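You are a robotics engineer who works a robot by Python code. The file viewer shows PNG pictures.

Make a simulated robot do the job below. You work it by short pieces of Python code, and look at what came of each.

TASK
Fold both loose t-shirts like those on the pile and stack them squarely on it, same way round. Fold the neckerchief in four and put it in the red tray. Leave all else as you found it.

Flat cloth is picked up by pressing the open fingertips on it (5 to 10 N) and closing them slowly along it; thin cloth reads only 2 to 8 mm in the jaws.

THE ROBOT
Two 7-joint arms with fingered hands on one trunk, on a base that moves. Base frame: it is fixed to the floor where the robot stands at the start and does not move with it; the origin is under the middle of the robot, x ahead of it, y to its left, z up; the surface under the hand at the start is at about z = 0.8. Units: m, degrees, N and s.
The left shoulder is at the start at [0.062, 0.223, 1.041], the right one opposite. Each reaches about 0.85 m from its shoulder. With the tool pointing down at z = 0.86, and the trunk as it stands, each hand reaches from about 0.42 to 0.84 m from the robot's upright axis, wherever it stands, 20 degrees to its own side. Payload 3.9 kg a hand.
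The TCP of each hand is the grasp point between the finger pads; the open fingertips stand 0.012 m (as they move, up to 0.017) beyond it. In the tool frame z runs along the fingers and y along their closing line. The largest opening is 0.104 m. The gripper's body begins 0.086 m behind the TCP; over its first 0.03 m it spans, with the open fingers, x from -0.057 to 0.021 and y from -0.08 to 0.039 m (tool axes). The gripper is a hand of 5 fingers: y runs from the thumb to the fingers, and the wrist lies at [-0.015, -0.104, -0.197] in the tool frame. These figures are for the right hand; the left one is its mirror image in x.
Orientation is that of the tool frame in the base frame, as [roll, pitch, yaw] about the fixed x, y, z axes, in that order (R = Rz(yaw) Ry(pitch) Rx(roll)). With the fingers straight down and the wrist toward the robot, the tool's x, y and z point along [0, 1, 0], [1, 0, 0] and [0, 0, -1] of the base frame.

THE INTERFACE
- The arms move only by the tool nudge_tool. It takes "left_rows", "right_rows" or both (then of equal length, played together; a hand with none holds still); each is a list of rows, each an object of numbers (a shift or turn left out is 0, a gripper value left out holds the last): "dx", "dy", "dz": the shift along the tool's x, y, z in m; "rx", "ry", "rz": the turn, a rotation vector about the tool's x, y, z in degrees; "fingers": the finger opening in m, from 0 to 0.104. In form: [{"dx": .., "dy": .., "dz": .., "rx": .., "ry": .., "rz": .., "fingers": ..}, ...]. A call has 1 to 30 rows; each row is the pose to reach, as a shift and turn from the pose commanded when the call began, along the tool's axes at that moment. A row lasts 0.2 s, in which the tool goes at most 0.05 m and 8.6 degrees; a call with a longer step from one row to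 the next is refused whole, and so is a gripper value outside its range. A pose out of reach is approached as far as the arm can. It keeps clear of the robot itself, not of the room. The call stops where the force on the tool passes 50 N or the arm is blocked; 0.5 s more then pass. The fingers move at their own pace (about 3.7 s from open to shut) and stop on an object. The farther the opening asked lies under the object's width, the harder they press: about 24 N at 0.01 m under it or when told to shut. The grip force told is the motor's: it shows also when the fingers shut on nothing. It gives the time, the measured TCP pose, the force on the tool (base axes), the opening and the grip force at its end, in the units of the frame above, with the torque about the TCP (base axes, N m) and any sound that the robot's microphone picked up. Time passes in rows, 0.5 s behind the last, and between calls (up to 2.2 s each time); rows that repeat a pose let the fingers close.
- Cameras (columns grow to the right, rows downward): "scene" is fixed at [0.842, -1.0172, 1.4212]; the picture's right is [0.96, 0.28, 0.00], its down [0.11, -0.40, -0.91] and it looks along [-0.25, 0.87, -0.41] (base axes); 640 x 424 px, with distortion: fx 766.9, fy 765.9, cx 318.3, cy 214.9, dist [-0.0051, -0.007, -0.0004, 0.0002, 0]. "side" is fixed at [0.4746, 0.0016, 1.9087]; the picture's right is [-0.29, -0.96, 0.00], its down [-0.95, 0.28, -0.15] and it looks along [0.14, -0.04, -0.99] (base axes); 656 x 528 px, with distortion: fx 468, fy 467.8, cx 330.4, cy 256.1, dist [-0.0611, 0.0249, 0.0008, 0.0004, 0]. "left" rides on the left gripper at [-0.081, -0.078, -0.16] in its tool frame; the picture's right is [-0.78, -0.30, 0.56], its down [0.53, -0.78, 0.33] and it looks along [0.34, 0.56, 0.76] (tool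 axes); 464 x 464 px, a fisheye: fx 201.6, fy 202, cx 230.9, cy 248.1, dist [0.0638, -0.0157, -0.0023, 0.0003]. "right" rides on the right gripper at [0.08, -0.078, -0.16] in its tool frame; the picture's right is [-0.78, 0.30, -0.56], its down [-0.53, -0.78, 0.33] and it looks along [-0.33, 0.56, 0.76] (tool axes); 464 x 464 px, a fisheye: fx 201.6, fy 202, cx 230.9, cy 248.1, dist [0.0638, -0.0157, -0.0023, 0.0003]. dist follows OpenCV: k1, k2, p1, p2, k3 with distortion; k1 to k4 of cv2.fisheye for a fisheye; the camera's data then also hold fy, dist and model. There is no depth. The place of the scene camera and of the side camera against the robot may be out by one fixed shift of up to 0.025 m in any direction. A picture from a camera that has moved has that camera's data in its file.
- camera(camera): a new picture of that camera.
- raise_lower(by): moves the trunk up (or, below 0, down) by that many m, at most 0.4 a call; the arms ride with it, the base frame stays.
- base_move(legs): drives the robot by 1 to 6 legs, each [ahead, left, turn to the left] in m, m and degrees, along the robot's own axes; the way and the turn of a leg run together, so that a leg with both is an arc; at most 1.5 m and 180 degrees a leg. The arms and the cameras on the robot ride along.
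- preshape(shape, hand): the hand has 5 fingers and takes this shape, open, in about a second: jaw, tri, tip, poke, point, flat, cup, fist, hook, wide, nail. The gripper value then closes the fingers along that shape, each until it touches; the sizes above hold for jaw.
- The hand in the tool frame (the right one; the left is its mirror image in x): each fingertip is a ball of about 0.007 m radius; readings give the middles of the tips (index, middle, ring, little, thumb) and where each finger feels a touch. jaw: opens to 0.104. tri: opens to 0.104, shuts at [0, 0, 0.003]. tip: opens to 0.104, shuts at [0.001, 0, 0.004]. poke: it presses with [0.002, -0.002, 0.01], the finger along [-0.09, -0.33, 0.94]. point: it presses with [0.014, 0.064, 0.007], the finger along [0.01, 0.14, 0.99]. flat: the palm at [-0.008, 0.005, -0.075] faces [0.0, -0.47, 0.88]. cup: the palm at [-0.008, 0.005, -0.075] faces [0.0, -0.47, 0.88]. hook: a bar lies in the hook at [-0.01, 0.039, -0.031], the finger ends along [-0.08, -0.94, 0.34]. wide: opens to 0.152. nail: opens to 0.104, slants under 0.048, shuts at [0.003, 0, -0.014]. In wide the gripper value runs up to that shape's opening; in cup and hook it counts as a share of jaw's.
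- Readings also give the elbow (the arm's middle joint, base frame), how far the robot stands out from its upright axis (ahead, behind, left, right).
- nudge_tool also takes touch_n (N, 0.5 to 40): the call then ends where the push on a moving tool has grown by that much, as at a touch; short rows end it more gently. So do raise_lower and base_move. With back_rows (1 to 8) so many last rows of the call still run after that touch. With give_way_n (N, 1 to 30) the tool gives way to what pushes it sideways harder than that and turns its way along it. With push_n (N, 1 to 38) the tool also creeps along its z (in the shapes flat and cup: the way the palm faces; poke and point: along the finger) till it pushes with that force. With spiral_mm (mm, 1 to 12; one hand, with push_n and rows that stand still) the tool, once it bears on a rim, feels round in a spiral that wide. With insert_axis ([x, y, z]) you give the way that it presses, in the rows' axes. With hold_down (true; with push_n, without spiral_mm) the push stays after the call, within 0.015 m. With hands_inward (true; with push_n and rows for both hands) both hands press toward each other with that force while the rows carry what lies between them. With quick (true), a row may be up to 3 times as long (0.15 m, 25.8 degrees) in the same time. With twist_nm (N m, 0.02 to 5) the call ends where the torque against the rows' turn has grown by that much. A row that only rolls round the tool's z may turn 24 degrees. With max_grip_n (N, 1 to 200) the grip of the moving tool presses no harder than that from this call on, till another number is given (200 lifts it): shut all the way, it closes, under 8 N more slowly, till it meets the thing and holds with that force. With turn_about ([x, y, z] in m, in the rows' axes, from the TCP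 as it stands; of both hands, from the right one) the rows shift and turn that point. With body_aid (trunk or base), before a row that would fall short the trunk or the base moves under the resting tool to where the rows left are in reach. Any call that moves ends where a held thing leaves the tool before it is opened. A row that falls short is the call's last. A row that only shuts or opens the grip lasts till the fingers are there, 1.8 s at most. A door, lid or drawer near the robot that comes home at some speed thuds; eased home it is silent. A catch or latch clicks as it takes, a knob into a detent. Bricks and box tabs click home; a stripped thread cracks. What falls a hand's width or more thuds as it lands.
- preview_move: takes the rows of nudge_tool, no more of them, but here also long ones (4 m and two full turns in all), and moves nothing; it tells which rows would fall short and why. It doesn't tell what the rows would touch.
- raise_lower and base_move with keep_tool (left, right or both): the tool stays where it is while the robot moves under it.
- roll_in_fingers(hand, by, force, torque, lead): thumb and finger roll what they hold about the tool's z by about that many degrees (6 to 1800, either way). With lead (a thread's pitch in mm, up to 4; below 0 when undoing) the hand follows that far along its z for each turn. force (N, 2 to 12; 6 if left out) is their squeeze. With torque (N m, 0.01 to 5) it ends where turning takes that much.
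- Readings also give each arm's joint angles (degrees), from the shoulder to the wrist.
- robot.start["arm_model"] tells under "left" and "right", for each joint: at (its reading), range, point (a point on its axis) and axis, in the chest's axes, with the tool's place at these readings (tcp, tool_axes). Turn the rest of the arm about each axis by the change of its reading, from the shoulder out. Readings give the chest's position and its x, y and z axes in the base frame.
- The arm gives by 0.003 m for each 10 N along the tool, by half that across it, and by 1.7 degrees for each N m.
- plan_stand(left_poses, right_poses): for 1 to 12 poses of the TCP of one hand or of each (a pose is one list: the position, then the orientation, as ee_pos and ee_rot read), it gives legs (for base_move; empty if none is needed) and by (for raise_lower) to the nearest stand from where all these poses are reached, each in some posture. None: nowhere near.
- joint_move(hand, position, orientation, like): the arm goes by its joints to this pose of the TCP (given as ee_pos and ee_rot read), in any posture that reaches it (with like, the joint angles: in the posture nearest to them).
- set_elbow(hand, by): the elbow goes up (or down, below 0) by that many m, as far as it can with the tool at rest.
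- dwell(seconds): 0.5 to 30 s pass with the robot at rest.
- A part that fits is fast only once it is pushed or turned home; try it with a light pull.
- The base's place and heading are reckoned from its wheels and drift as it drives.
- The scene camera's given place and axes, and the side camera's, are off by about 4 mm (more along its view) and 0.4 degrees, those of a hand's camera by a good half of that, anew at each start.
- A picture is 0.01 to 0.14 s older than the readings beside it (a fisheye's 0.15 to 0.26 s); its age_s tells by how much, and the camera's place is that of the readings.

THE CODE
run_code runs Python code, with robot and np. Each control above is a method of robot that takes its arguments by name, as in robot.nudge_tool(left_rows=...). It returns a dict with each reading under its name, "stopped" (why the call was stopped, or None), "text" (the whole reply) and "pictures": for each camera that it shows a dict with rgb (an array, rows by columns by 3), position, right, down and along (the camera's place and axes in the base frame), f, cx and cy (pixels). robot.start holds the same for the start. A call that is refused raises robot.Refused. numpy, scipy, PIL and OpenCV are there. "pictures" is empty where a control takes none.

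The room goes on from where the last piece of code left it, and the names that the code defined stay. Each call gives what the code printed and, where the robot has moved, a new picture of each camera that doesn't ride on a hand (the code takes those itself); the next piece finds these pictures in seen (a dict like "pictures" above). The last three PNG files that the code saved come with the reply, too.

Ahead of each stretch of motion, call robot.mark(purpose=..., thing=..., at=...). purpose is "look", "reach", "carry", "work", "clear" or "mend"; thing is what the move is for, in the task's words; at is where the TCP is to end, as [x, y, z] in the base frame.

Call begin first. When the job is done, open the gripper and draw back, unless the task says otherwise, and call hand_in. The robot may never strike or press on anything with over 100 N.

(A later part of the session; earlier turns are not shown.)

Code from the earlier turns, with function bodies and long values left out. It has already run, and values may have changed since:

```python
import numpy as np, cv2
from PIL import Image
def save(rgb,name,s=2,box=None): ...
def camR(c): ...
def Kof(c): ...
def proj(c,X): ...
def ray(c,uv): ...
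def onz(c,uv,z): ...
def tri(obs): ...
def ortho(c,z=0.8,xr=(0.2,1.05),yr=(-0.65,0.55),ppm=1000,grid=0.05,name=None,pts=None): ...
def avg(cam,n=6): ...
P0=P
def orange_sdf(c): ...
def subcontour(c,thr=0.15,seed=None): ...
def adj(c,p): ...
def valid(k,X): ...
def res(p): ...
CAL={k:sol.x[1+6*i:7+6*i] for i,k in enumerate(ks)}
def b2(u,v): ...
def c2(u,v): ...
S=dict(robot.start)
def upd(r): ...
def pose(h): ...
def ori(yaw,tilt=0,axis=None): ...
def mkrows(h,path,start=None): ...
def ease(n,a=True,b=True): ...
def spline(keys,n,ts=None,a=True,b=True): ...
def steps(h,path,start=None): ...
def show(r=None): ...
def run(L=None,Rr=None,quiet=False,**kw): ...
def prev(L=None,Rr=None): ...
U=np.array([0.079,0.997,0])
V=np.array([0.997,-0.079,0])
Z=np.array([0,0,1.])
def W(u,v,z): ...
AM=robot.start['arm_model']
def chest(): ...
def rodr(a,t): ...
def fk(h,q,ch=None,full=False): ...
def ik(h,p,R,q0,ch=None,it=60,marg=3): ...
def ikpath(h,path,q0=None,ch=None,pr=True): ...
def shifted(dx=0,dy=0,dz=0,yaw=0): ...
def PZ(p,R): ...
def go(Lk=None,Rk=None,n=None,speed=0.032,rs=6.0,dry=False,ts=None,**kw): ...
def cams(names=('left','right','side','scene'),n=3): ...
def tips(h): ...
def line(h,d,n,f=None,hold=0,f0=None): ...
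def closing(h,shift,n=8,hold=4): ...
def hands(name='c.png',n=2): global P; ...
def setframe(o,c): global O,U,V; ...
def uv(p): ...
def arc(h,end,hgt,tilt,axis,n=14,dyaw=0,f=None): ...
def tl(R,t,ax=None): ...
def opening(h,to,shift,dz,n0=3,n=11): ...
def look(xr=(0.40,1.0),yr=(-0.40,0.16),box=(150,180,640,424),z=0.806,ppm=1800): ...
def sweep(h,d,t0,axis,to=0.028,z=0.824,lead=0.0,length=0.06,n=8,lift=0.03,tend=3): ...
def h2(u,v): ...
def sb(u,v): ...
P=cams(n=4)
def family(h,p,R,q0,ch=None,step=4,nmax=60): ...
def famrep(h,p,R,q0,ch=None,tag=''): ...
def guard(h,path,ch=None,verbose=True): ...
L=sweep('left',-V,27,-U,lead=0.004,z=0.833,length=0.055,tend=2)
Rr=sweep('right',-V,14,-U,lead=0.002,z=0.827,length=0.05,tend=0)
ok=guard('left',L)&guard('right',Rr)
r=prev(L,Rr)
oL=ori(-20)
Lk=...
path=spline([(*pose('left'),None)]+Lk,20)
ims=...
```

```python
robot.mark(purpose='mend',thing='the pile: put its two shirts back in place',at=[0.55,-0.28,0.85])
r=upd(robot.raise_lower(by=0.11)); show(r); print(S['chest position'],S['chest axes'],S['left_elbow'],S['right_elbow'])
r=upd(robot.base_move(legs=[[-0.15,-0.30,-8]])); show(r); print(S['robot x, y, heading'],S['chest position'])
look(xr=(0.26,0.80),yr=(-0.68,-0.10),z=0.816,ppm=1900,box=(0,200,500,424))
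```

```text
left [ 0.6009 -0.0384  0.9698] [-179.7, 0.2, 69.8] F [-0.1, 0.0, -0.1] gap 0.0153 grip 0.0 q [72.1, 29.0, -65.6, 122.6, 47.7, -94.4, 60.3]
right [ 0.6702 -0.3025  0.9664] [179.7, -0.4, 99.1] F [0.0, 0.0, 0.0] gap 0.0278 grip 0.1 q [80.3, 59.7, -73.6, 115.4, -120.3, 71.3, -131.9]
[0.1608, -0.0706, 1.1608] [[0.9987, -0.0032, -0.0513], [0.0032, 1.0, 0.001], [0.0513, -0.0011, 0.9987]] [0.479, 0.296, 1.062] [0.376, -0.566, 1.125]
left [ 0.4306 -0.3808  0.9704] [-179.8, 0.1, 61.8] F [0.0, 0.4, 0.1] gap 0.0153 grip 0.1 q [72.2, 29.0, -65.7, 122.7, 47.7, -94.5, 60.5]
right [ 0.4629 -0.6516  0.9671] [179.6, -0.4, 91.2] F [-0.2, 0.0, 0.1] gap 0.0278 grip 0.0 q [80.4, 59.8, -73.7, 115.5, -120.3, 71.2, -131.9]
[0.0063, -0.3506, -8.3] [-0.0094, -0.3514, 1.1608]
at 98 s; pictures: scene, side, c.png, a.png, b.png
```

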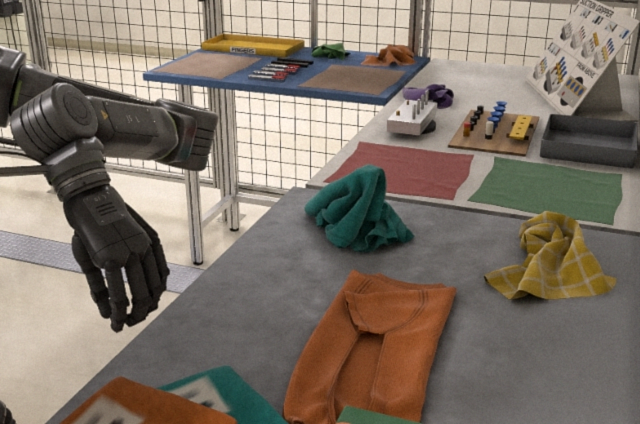

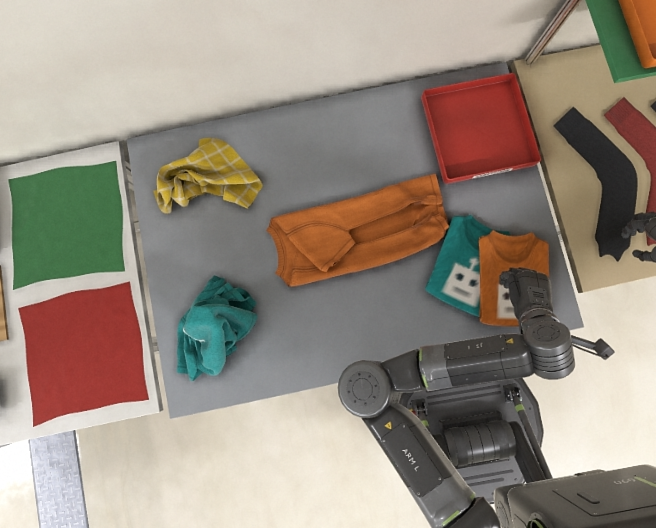

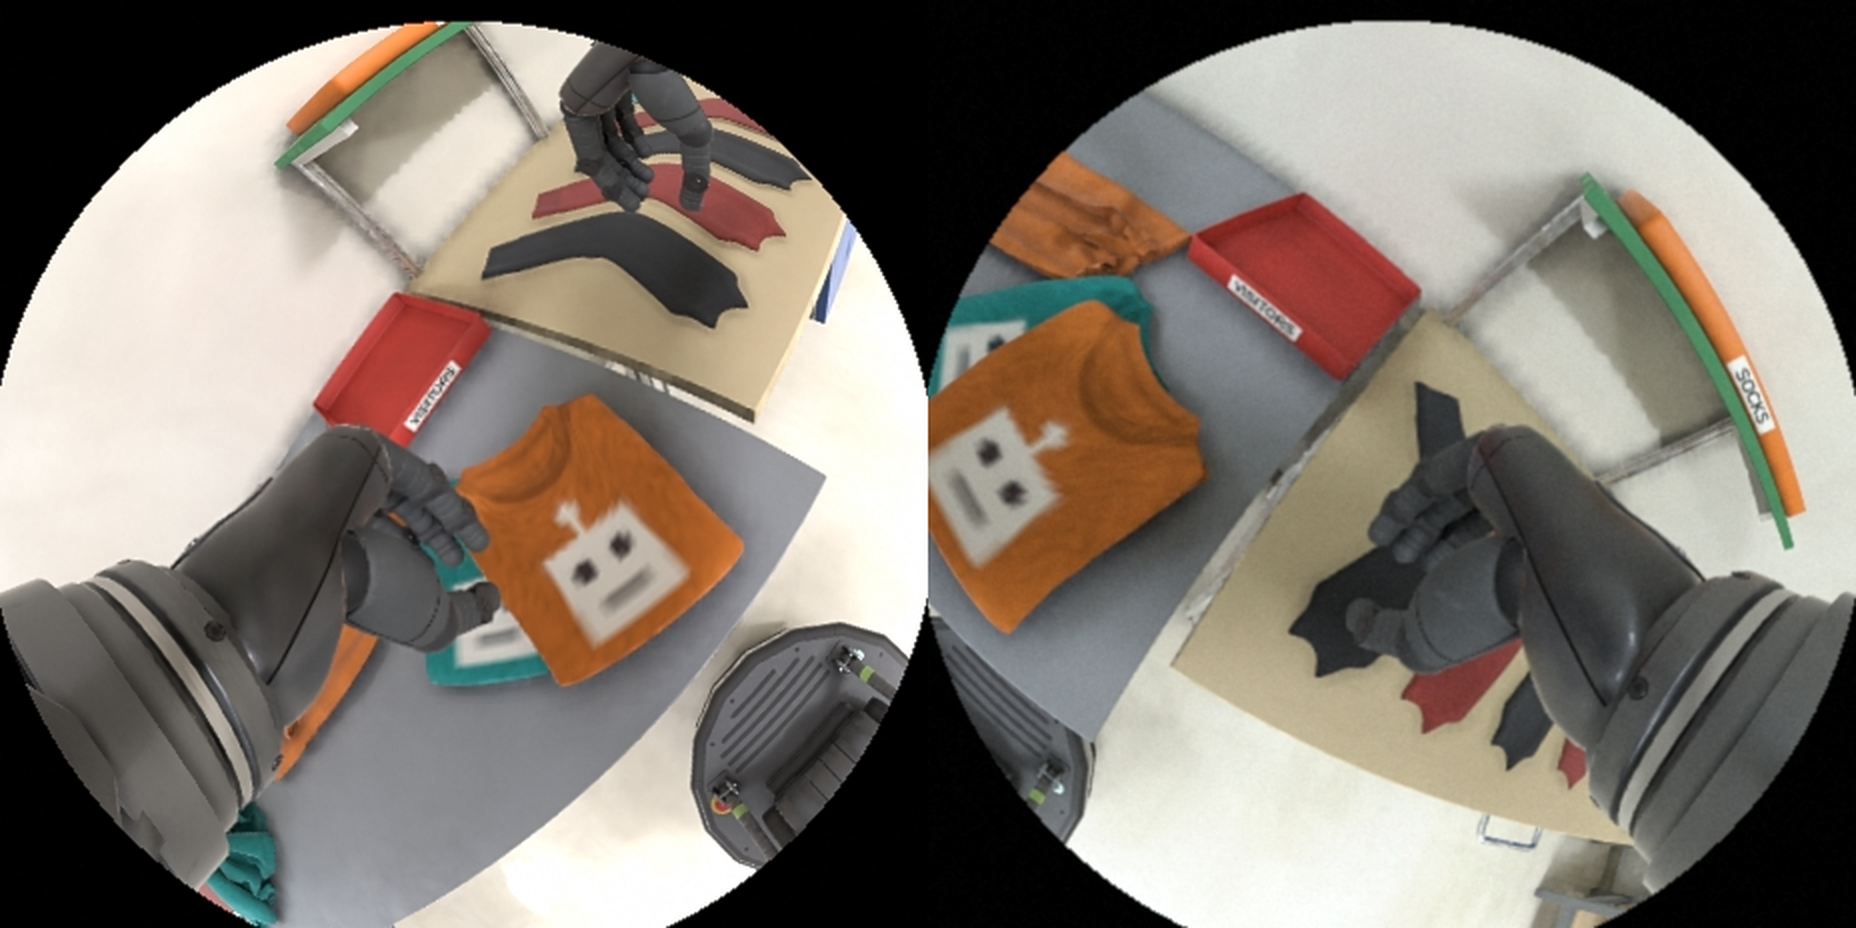

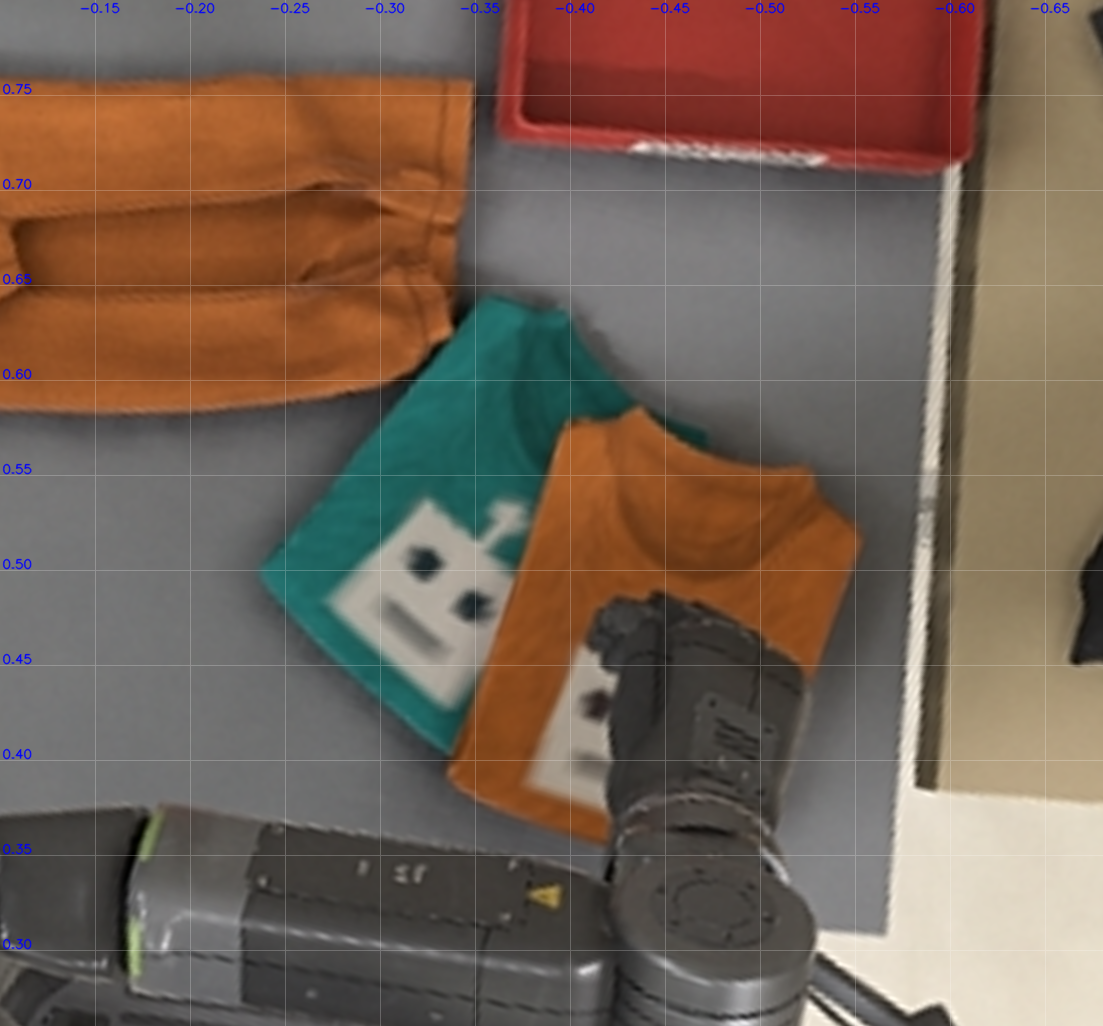

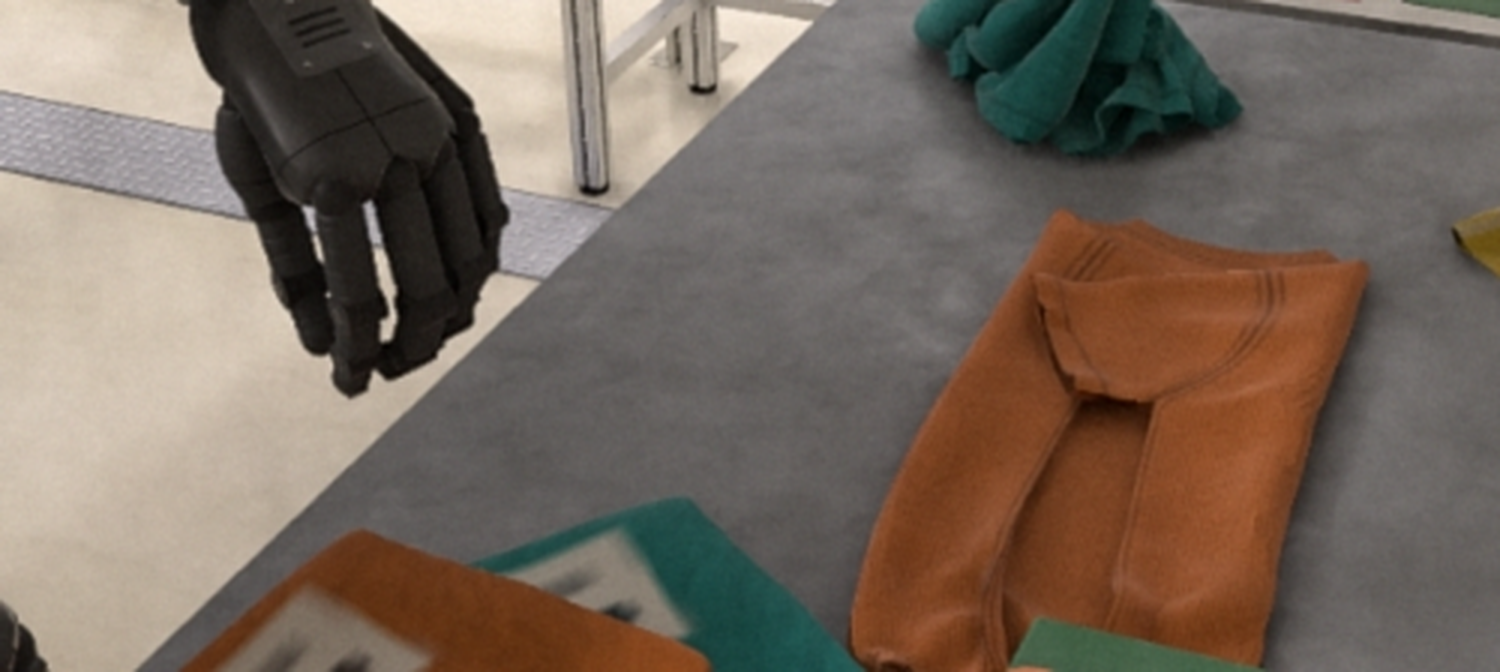

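```python
for nm,a,b in[('nearR',(743,546),(1007,632)),('shR',(594,395),(1207,477)),('collarR',(541,407),(1199,417)),('shL',(463,470),(1098,300)),('eyeL',(583,573),(989,453)),('eyeR',(621,545),(1013,492)),('tblcorner',(826,476),(1093,738)),('tbl2corner',(754,412),(1172,664))]:
    X,e=tri([(P['left'],h2(*a)),(P['right'],h2(*b))]); print(nm,X,e)
print(onz(P['left'],[h2(559,686)],0.83))
ortho(P['left'],z=0.816,xr=(0.26,0.80),yr=(-0.68,-0.10),ppm=1900,grid=0.05,name='a.png')
ortho(P['right'],z=0.816,xr=(0.26,0.80),yr=(-0.68,-0.10),ppm=1900,grid=0.05,name='b.png')
```

```text
nearR [ 0.3432 -0.4886  0.8221] [array([-0.8, -0.1]), array([-0.2,  0.9])]
shR [ 0.5176 -0.5491  0.8284] [array([-0.7, -0.2]), array([-0.3,  0.8])]
collarR [ 0.5534 -0.5155  0.8376] [array([-0.2, -0.1]), array([-0.1,  0.2])]
shL [ 0.5341 -0.4227  0.9073] [array([-2.6, -1.1]), array([-1.4,  3.1])]
eyeL [ 0.4308 -0.4087  0.8404] [array([-0.2, -0.1]), array([-0.1,  0.2])]
eyeR [ 0.4204 -0.4416  0.8361] [array([-1. , -0.3]), array([-0.3,  1.1])]
tblcorner [ 0.3099 -0.5719  0.8094] [array([-1.5, -0.1]), array([-0.2,  1.7])]
tbl2corner [ 0.3852 -0.5984  0.8087] [array([-1.1, -0.1]), array([-0.2,  1.3])]
[[ 0.397 -0.328  0.83 ]]
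at 98 s; pictures: a.png, b.png
```

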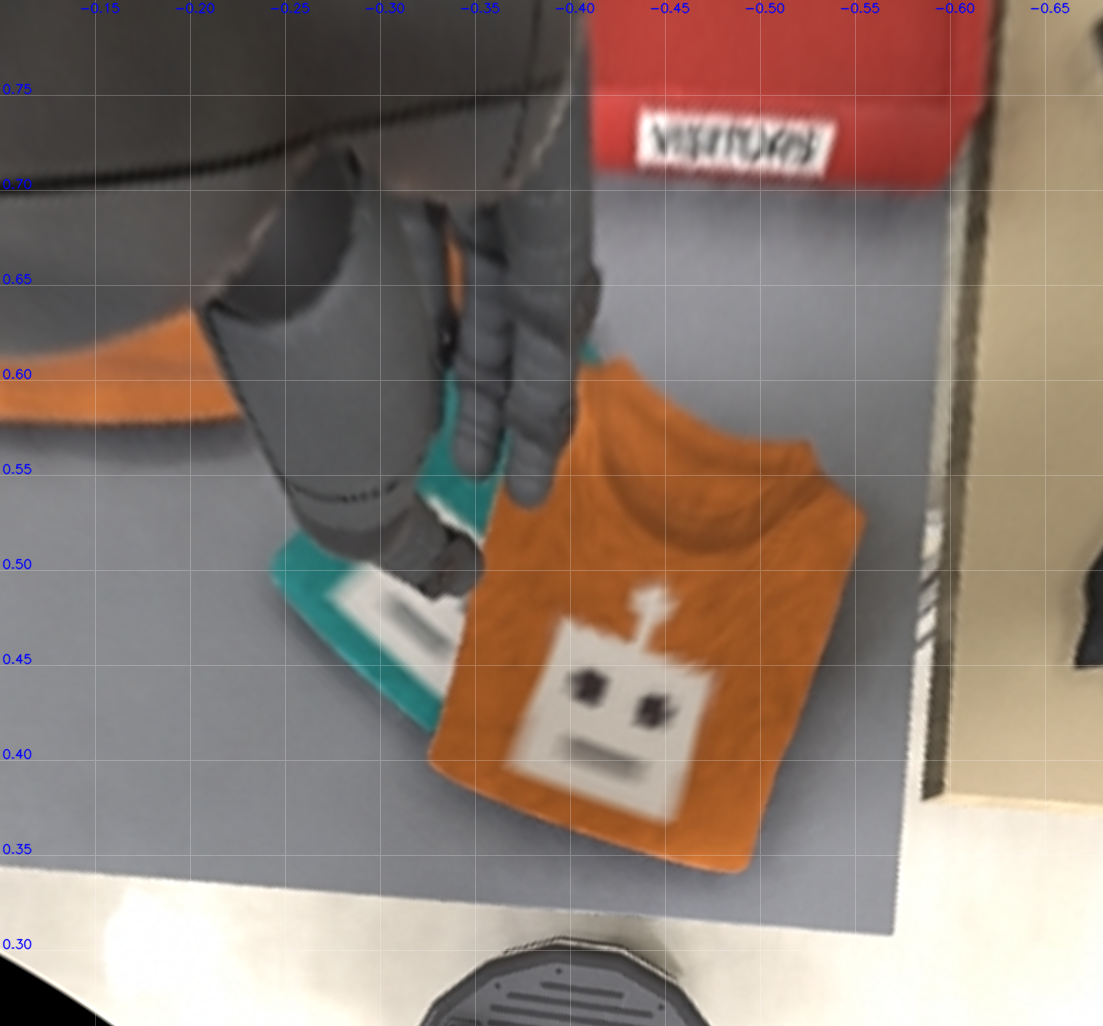

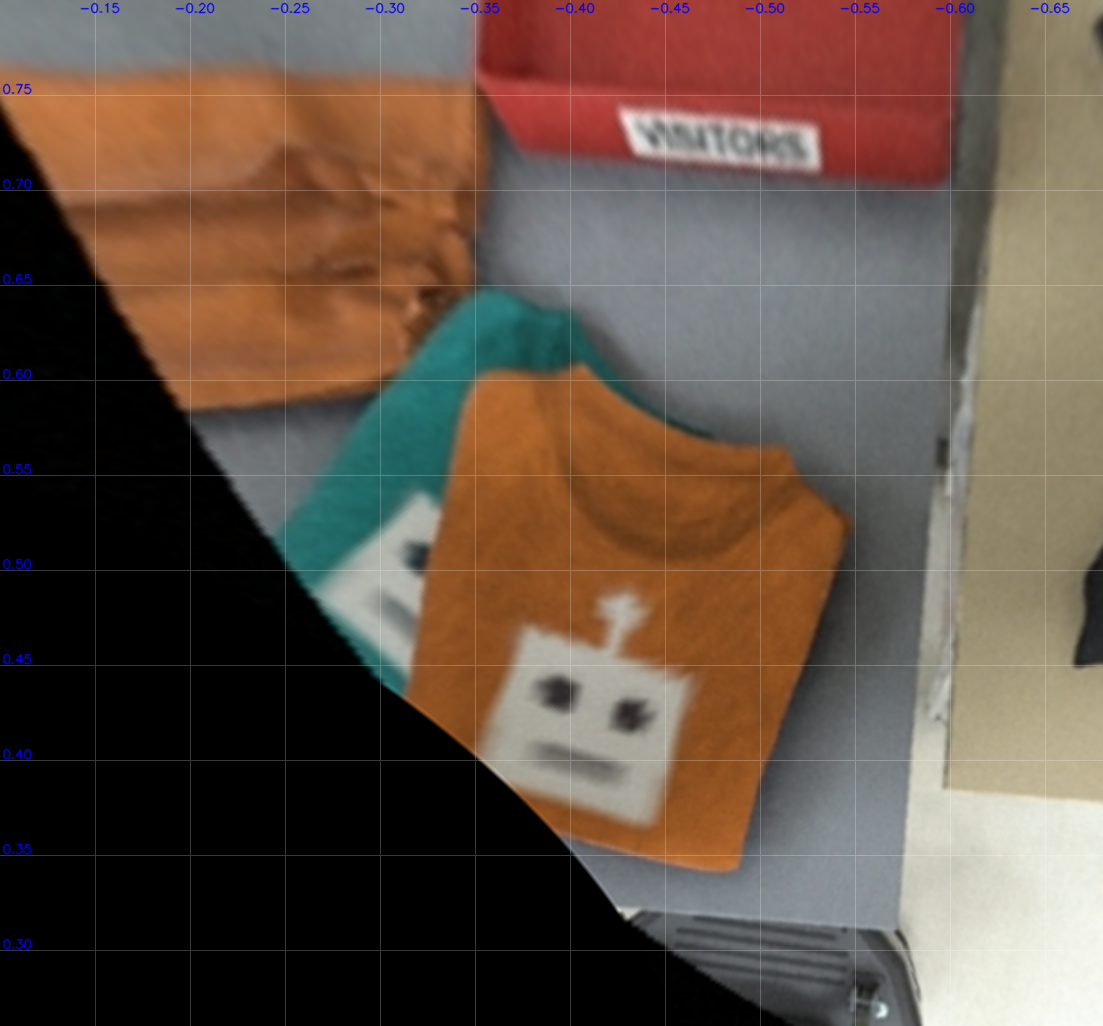

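```python
CAL['left']=np.zeros(6);CAL['right']=np.zeros(6)
def dirv(a): return np.array([np.cos(np.radians(a)),np.sin(np.radians(a)),0])
# teal left side: near corner and heading, now and at the start
T0=(np.array([0.499,-0.238,0]),-40.);T1=(np.array([0.395,-0.354,0]),-9.7)
def pushL(T,gap=0.0,z=0.8135,s=0.078):
    c,a=T; return (c+dirv(a)*s+dirv(a+90)*(0.0105+gap)+Z*z,ori(a+3,-5,dirv(a)),0.104)
bR=np.array([0.357,-0.527,0])+dirv(-9.5)*0.066+dirv(-99.5)*0.0105
oB=ori(-13,8,dirv(-9.5))
pathL=[(pushL(T0,0.015)[0]+Z*0.05,pushL(T0)[1],0.104),pushL(T0,0.015),pushL(T1)]
pathR=[(bR+Z*0.87,oB,0.09),(bR+Z*0.818,oB,0.09)]
ikpath('left',pathL);ikpath('right',pathR)
qf=np.array(S['right_joint angles'])+[0,0,0,0,180,0,180];qf[5]*=-1
ikpath('right',pathR,q0=qf)
print(pathL[-1][0]+pathL[-1][1].apply([-0.081,-0.078,-0.16]),pathR[-1][0]+oB.apply([0.08,-0.078,-0.16]))
prev(pathL,None);prev(None,pathR)
```

```text
left [ 0.575 -0.269  0.864] [ 61  43 -61  92  63 -59  16] err 0.000 0 elb [0.31 0.04 1.03]
left [ 0.575 -0.269  0.814] [ 57  41 -63  89  60 -54  15] err 0.000 0 elb [0.3  0.04 1.02]
left [ 0.474 -0.357  0.814] [ 49  29 -66 111  21 -84  71] err 0.000 0 elb [ 0.3  -0.02  0.96]
right [ 0.42  -0.548  0.87 ] [  67   48  -80  125 -144   79  -95] err 0.000 0 elb [ 0.17 -0.84  1.06]
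right [ 0.42  -0.548  0.818] [  63   47  -85  121 -152   73  -92] err 0.000 0 elb [ 0.17 -0.83  1.04]
right [ 0.42  -0.548  0.87 ] [ 67  48 -80 125  36 -79  85] err 0.000 0 elb [ 0.17 -0.84  1.06]
right [ 0.42  -0.548  0.818] [ 62  47 -83 121  28 -74  87] err 0.000 0 elb [ 0.17 -0.83  1.04]
[ 0.3891 -0.4141  0.9803] [ 0.3585 -0.4755  0.9882]
every row is in reach
left fingertips at the last pose, as now bent (base frame): [[0.488, -0.365, 0.81], [0.49, -0.348, 0.809], [0.493, -0.331, 0.81], [0.497, -0.315, 0.822], [0.459, -0.355, 0.811]]
every row is in reach
right fingertips at the last pose, as now bent (base frame): [[0.443, -0.547, 0.815], [0.439, -0.563, 0.812], [0.435, -0.579, 0.814], [0.433, -0.596, 0.825], [0.399, -0.543, 0.815]]
at 98 s; pictures: scene, side
```

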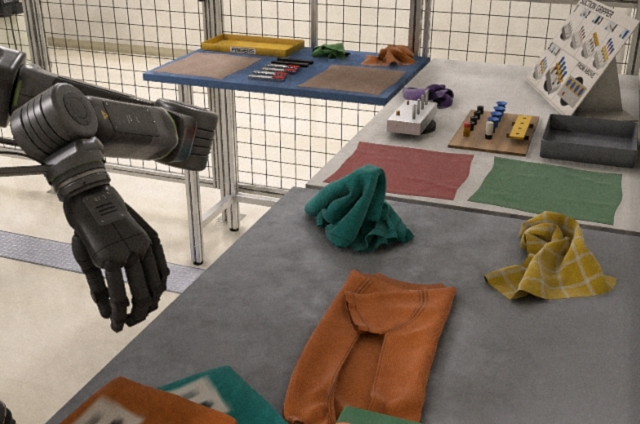

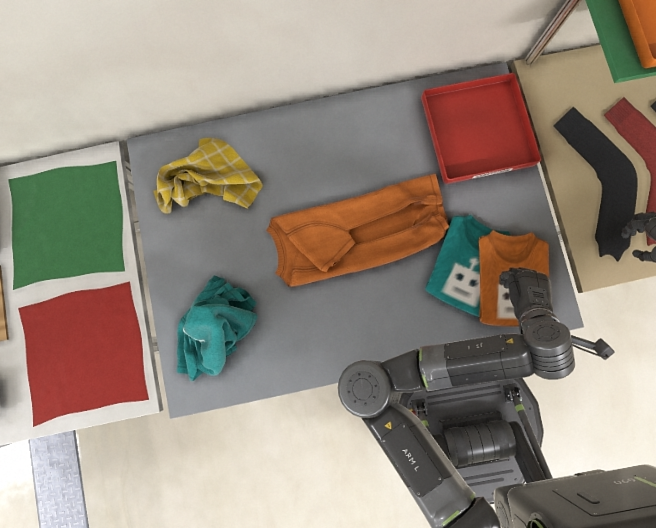

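```python
def pushL(T,gap=0.0,z=0.8135,s=0.057,f=0.06):
    c,a=T; return (c+dirv(a)*s+dirv(a+90)*(0.0105+gap)+Z*z,ori(a+4.5),f)
k=pushL(T0,0.012,0.86)
path=spline([(*pose('left'),None),(k[0]+[-0.02,-0.02,0.05],k[1],0.06),k],12)
if guard('left',path): run(path,None)
print(S['left_elbow'])
tp=bR+[0.01,-0.03,0.93]
try:
    r=upd(robot.joint_move(hand='right',position=[float(x) for x in tp],orientation=[float(x) for x in oB.as_euler('xyz',degrees=True)],like=[85,55,-90,122,50,-78,80]))
    show(r);print(S['right_elbow'],S['t'])
except robot.Refused as e: print('refused',e)
```

```text
left margins [ 98  53  82  22 109  22 114] elbow z>=1.03 wrist z>=1.06 err 0.000 end q [ 59  46 -62 100  54 -61  23]
left [ 0.5572 -0.2573  0.8598] [179.7, 0.1, 54.5] F [0.3, 0.0, 0.0] gap 0.0582 grip 0.1 q [60.3, 46.3, -63.9, 100.7, 54.3, -60.5, 24.2]
right [ 0.4628 -0.6507  0.9675] [179.6, -0.3, 91.2] F [-0.3, 0.1, -0.1] gap 0.0278 grip 0.0 q [80.5, 59.8, -73.6, 115.6, -120.2, 71.3, -131.8]
[0.297, 0.058, 1.038]
left [ 0.557  -0.2566  0.8594] [179.8, 0.1, 54.6] F [-0.1, 0.2, -0.1] gap 0.0582 grip 0.0 q [60.2, 46.3, -63.9, 100.7, 54.3, -60.4, 24.2]
right [ 0.4304 -0.5777  0.9307] [-179.7, -7.8, 77.0] F [-0.2, 0.0, 0.1] gap 0.0278 grip 0.0 q [81.5, 53.9, -83.8, 125.7, 48.1, -76.9, 82.5]
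[0.165, -0.856, 1.121] 106.5
at 106 s; pictures: scene, side
```

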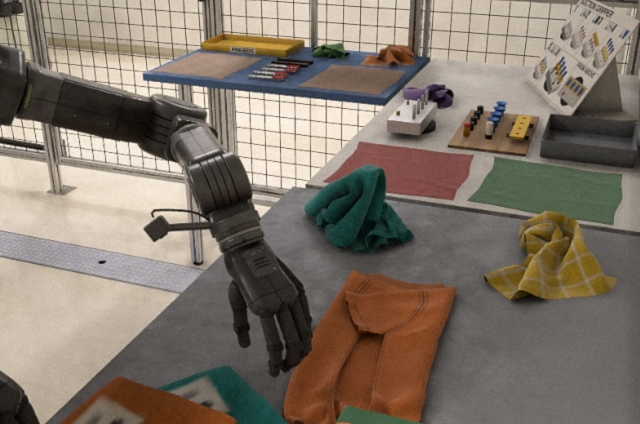

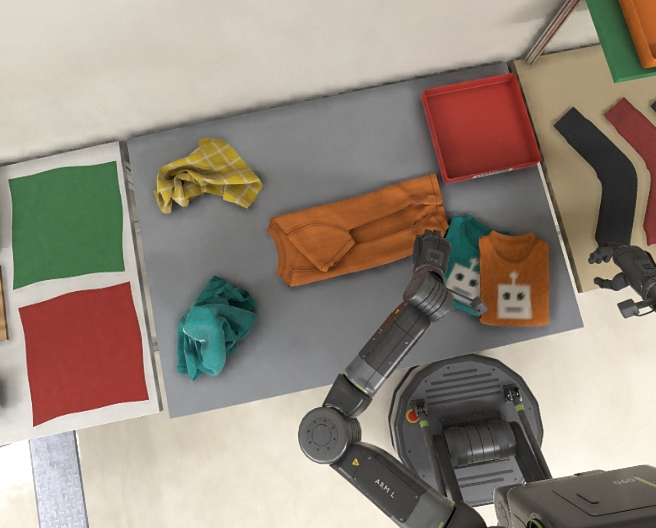

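```python
def Tmid(s): return (T0[0]+(T1[0]-T0[0])*s,T0[1]+(T1[1]-T0[1])*s)
robot.mark(purpose='mend',thing='the pile: push its teal shirt back under the orange one',at=[0.45,-0.354,0.814])
kL=pushL(T0,0.012,0.8145)
L=spline([(*pose('left'),None),kL],12);Rr=spline([(*pose('right'),None),(bR+[0.002,-0.004,0.86],oB,0.085),(bR+Z*0.8175,oB,0.085)],12)
if guard('left',L)&guard('right',Rr):
    run(L,Rr)
    L=[pushL(T0,0.006,0.8140),pushL(T0,0.0,0.8140)]+[pushL(Tmid(s),0,0.8140) for s in np.linspace(0.04,0.5,11)]
    guard('left',L)
    run(L,None,touch_n=10)
    look(xr=(0.26,0.80),yr=(-0.68,-0.10),z=0.816,ppm=1900,box=(0,200,500,424));print(S['left_elbow'],S['right_elbow'])
```

```text
left margins [110  68  81  44 110  55 148] elbow z>=1.02 wrist z>=1.01 err 0.000 end q [ 56  45 -66  97  51 -55  23]
right margins [ 89  71  55  19 117  38  81] elbow z>=1.06 wrist z>=1.01 err 0.000 end q [ 69  48 -92 121  29 -71  91]
left [ 0.5572 -0.2578  0.8149] [-179.8, -0.2, 54.6] F [0.0, 0.3, 0.0] gap 0.0598 grip 0.1 q [56.3, 44.7, -65.3, 97.3, 50.6, -56.2, 23.8]
right [ 0.4197 -0.5489  0.8176] [-179.3, -8.2, 76.9] F [0.0, 0.2, -0.1] gap 0.0861 grip 0.0 q [68.3, 48.1, -91.0, 121.3, 29.3, -71.2, 91.2]
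left margins [114  61  81  35 114  42 119] elbow z>=0.99 wrist z>=1.01 err 0.000 end q [ 52  38 -66 109  30 -73  53]
left [ 0.5026 -0.3107  0.814 ] [179.9, 0.1, 69.3] F [0.5, 0.5, -0.4] gap 0.059 grip 0.0 q [52.1, 38.0, -66.3, 109.3, 30.3, -72.7, 53.2]
right [ 0.4196 -0.549   0.8175] [-179.3, -8.2, 76.9] F [-0.1, -0.3, -0.1] gap 0.0861 grip 0.1 q [68.3, 48.1, -91.0, 121.3, 29.3, -71.2, 91.2]
  > left_touch: [-, -, -, -, [-0.0082, -0.0389, 0.0006]]
[0.294, 0.021, 0.989] [0.175, -0.835, 1.062]
at 114 s; pictures: scene, side, c.png, a.png, b.png
```

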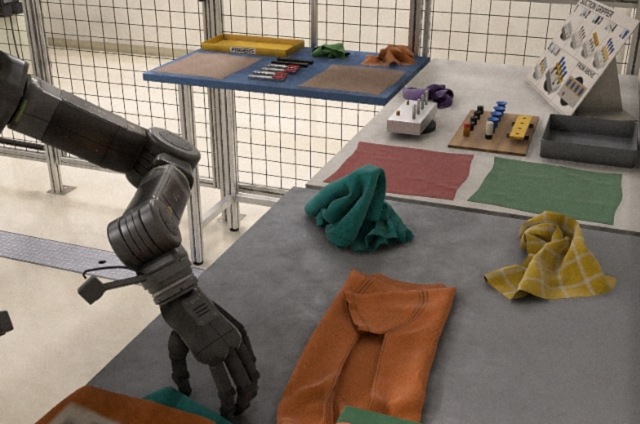

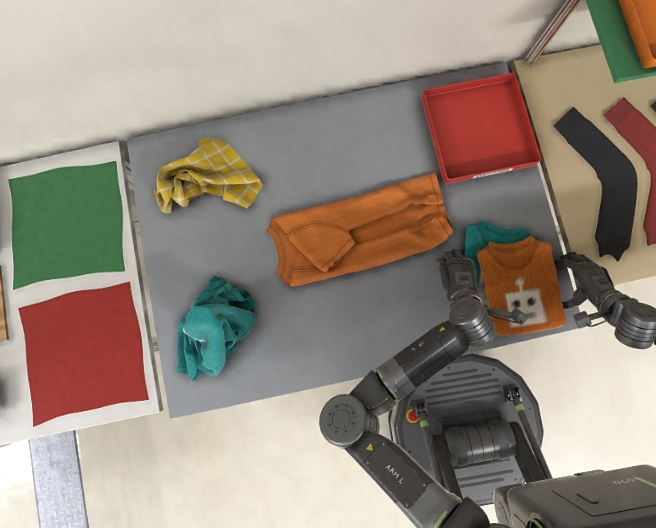

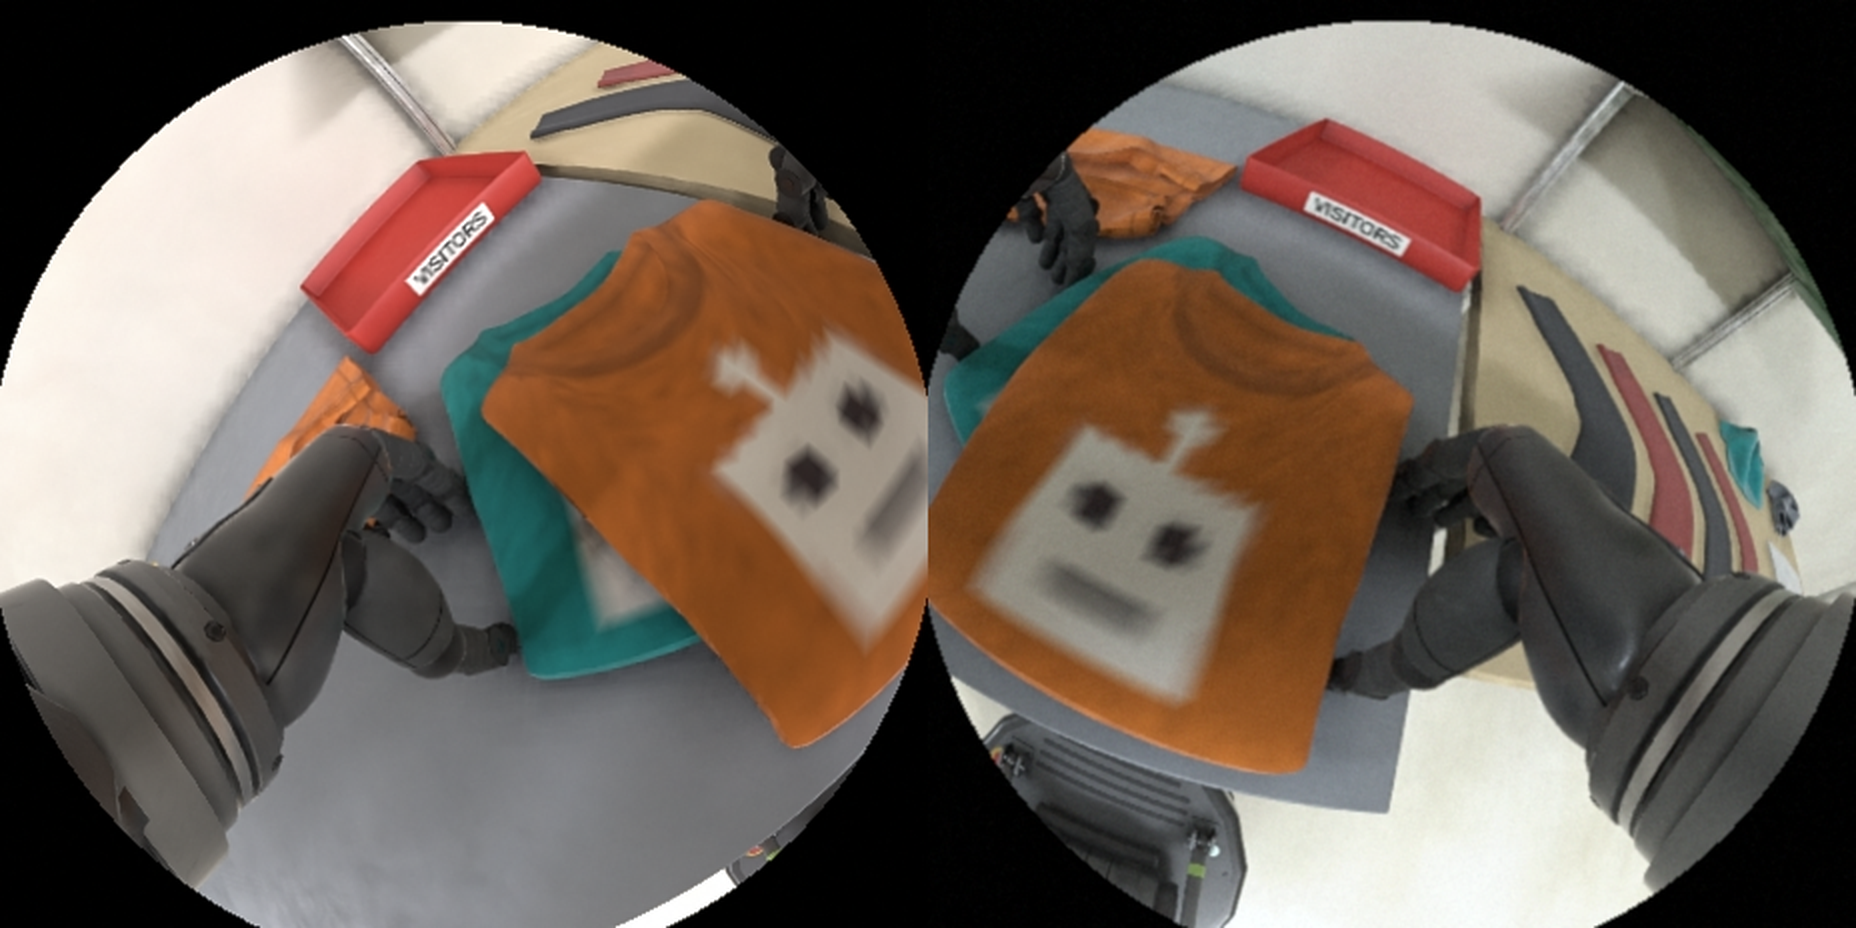

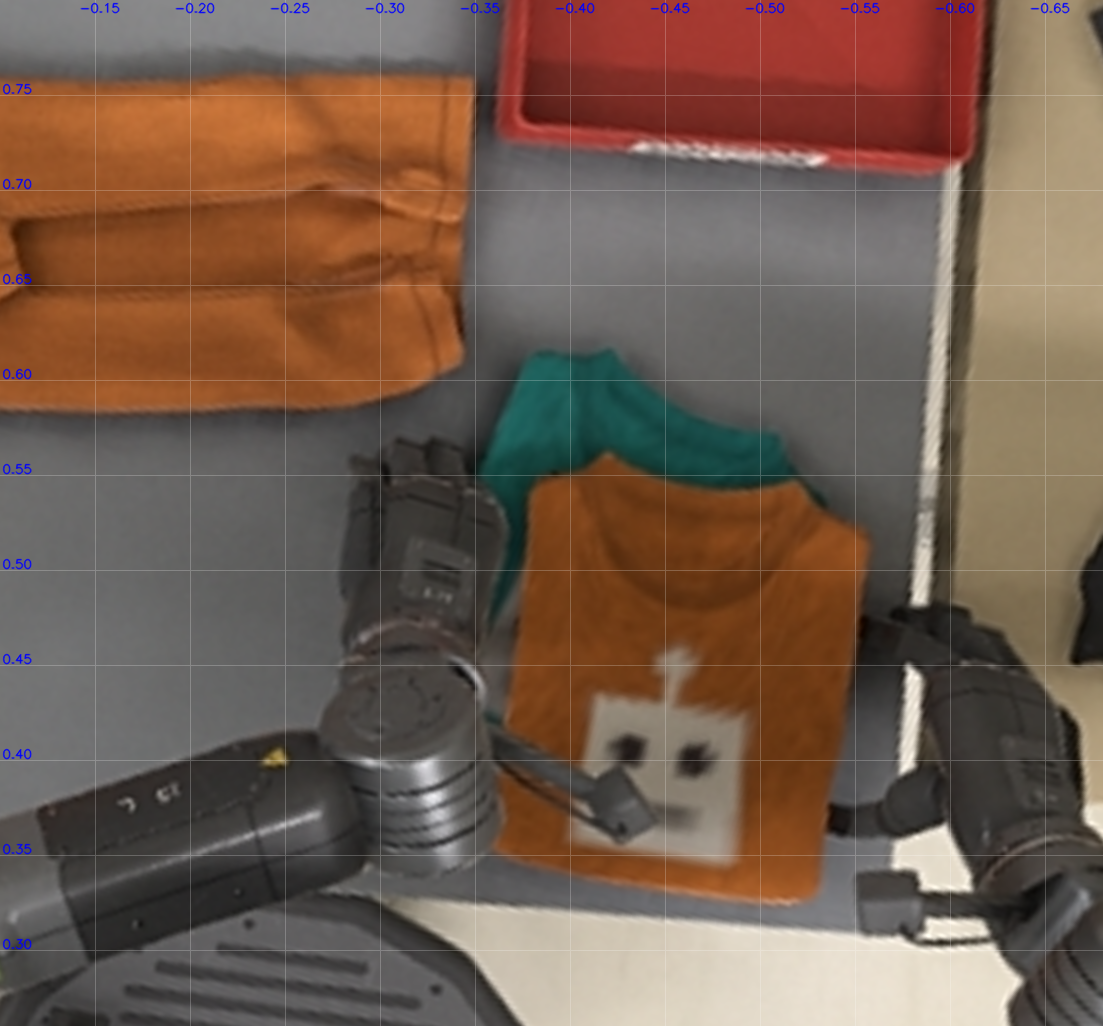

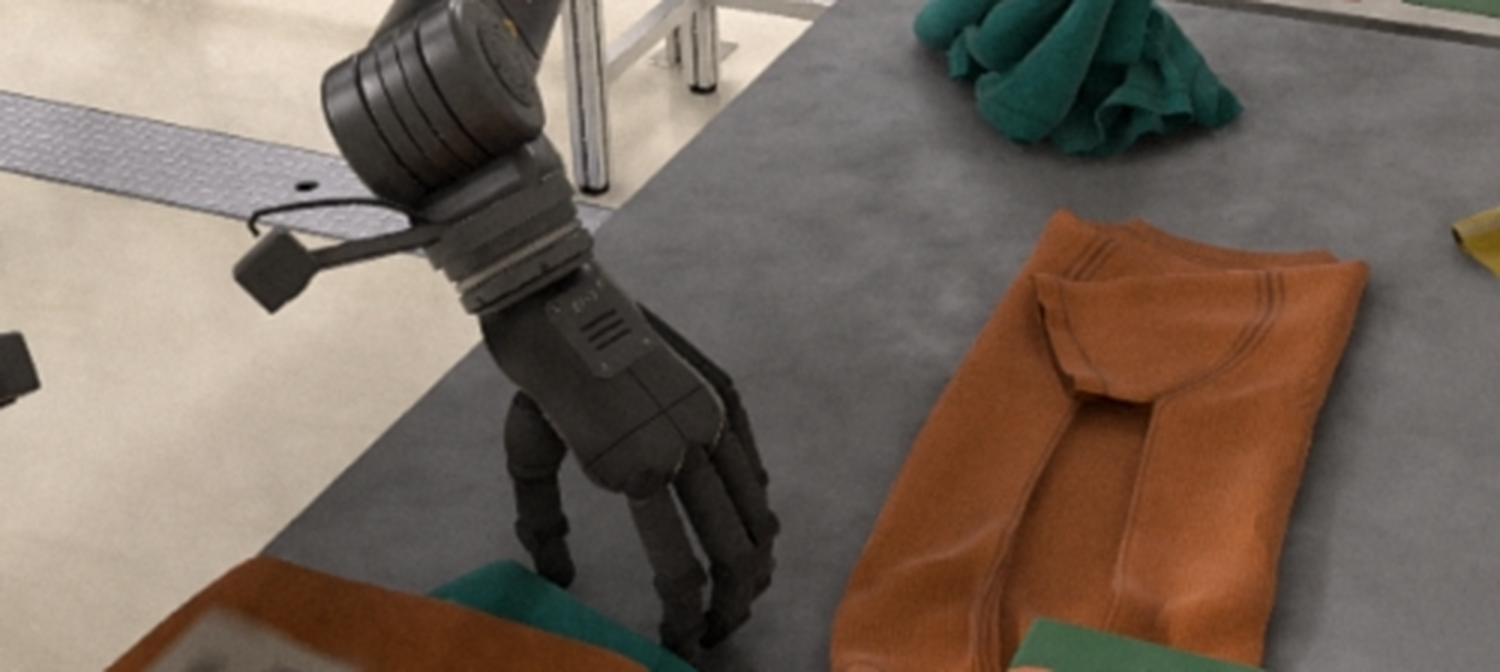

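```python
ss=np.linspace(0.54,1.0,13)
L=[pushL(Tmid(s),0,0.8140) for s in ss]
pr,Rr_=pose('right')
Rr=[(pr+dirv(-9.5)*0.03*k,Rr_,None) for k in np.linspace(0.08,1,13)]
guard('left',L);r=prev(L,Rr)
run(L,Rr,touch_n=8)
look(xr=(0.26,0.80),yr=(-0.68,-0.10),z=0.816,ppm=1900,box=(0,200,500,424));print(S['left_elbow'],S['right_elbow'])
```

```text
left margins [115  50  78  30 135  22  99] elbow z>=0.96 wrist z>=1.01 err 0.000 end q [ 49  27 -69 114  18 -93  73]
every row is in reach
left fingertips at the last pose, as now bent (base frame): [[0.49, -0.362, 0.81], [0.492, -0.346, 0.81], [0.494, -0.33, 0.813], [0.497, -0.314, 0.826], [0.416, -0.35, 0.812]]
right fingertips at the last pose, as now bent (base frame): [[0.5, -0.558, 0.813], [0.495, -0.574, 0.811], [0.492, -0.591, 0.812], [0.488, -0.607, 0.825], [0.4, -0.541, 0.815]]
STOPPED stopped in row 13 (left hand): the force on the tool changed by as much as was asked; the commanded pose now lies on the row's line, as far along as the tool got
left [ 0.4573 -0.3479  0.814 ] [-179.6, 0.0, 86.5] F [3.0, 4.3, 0.4] gap 0.0598 grip 0.0 q [48.5, 27.3, -67.4, 113.4, 17.6, -93.7, 73.0]
right [ 0.4482 -0.5565  0.8162] [-179.2, -8.2, 77.6] F [-3.0, -4.6, -0.3] gap 0.0842 grip 0.0 q [70.0, 46.8, -91.0, 115.2, 32.2, -67.0, 87.6]
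  > left_touch: [[-0.0152, 0.0447, -0.0196], -, -, -, -]
  > right_touch: [-, -, -, -, [0.0083, -0.0517, -0.0168]]
[0.297, -0.034, 0.956] [0.183, -0.83, 1.067]
at 117 s; pictures: scene, side, c.png, a.png, b.png
```

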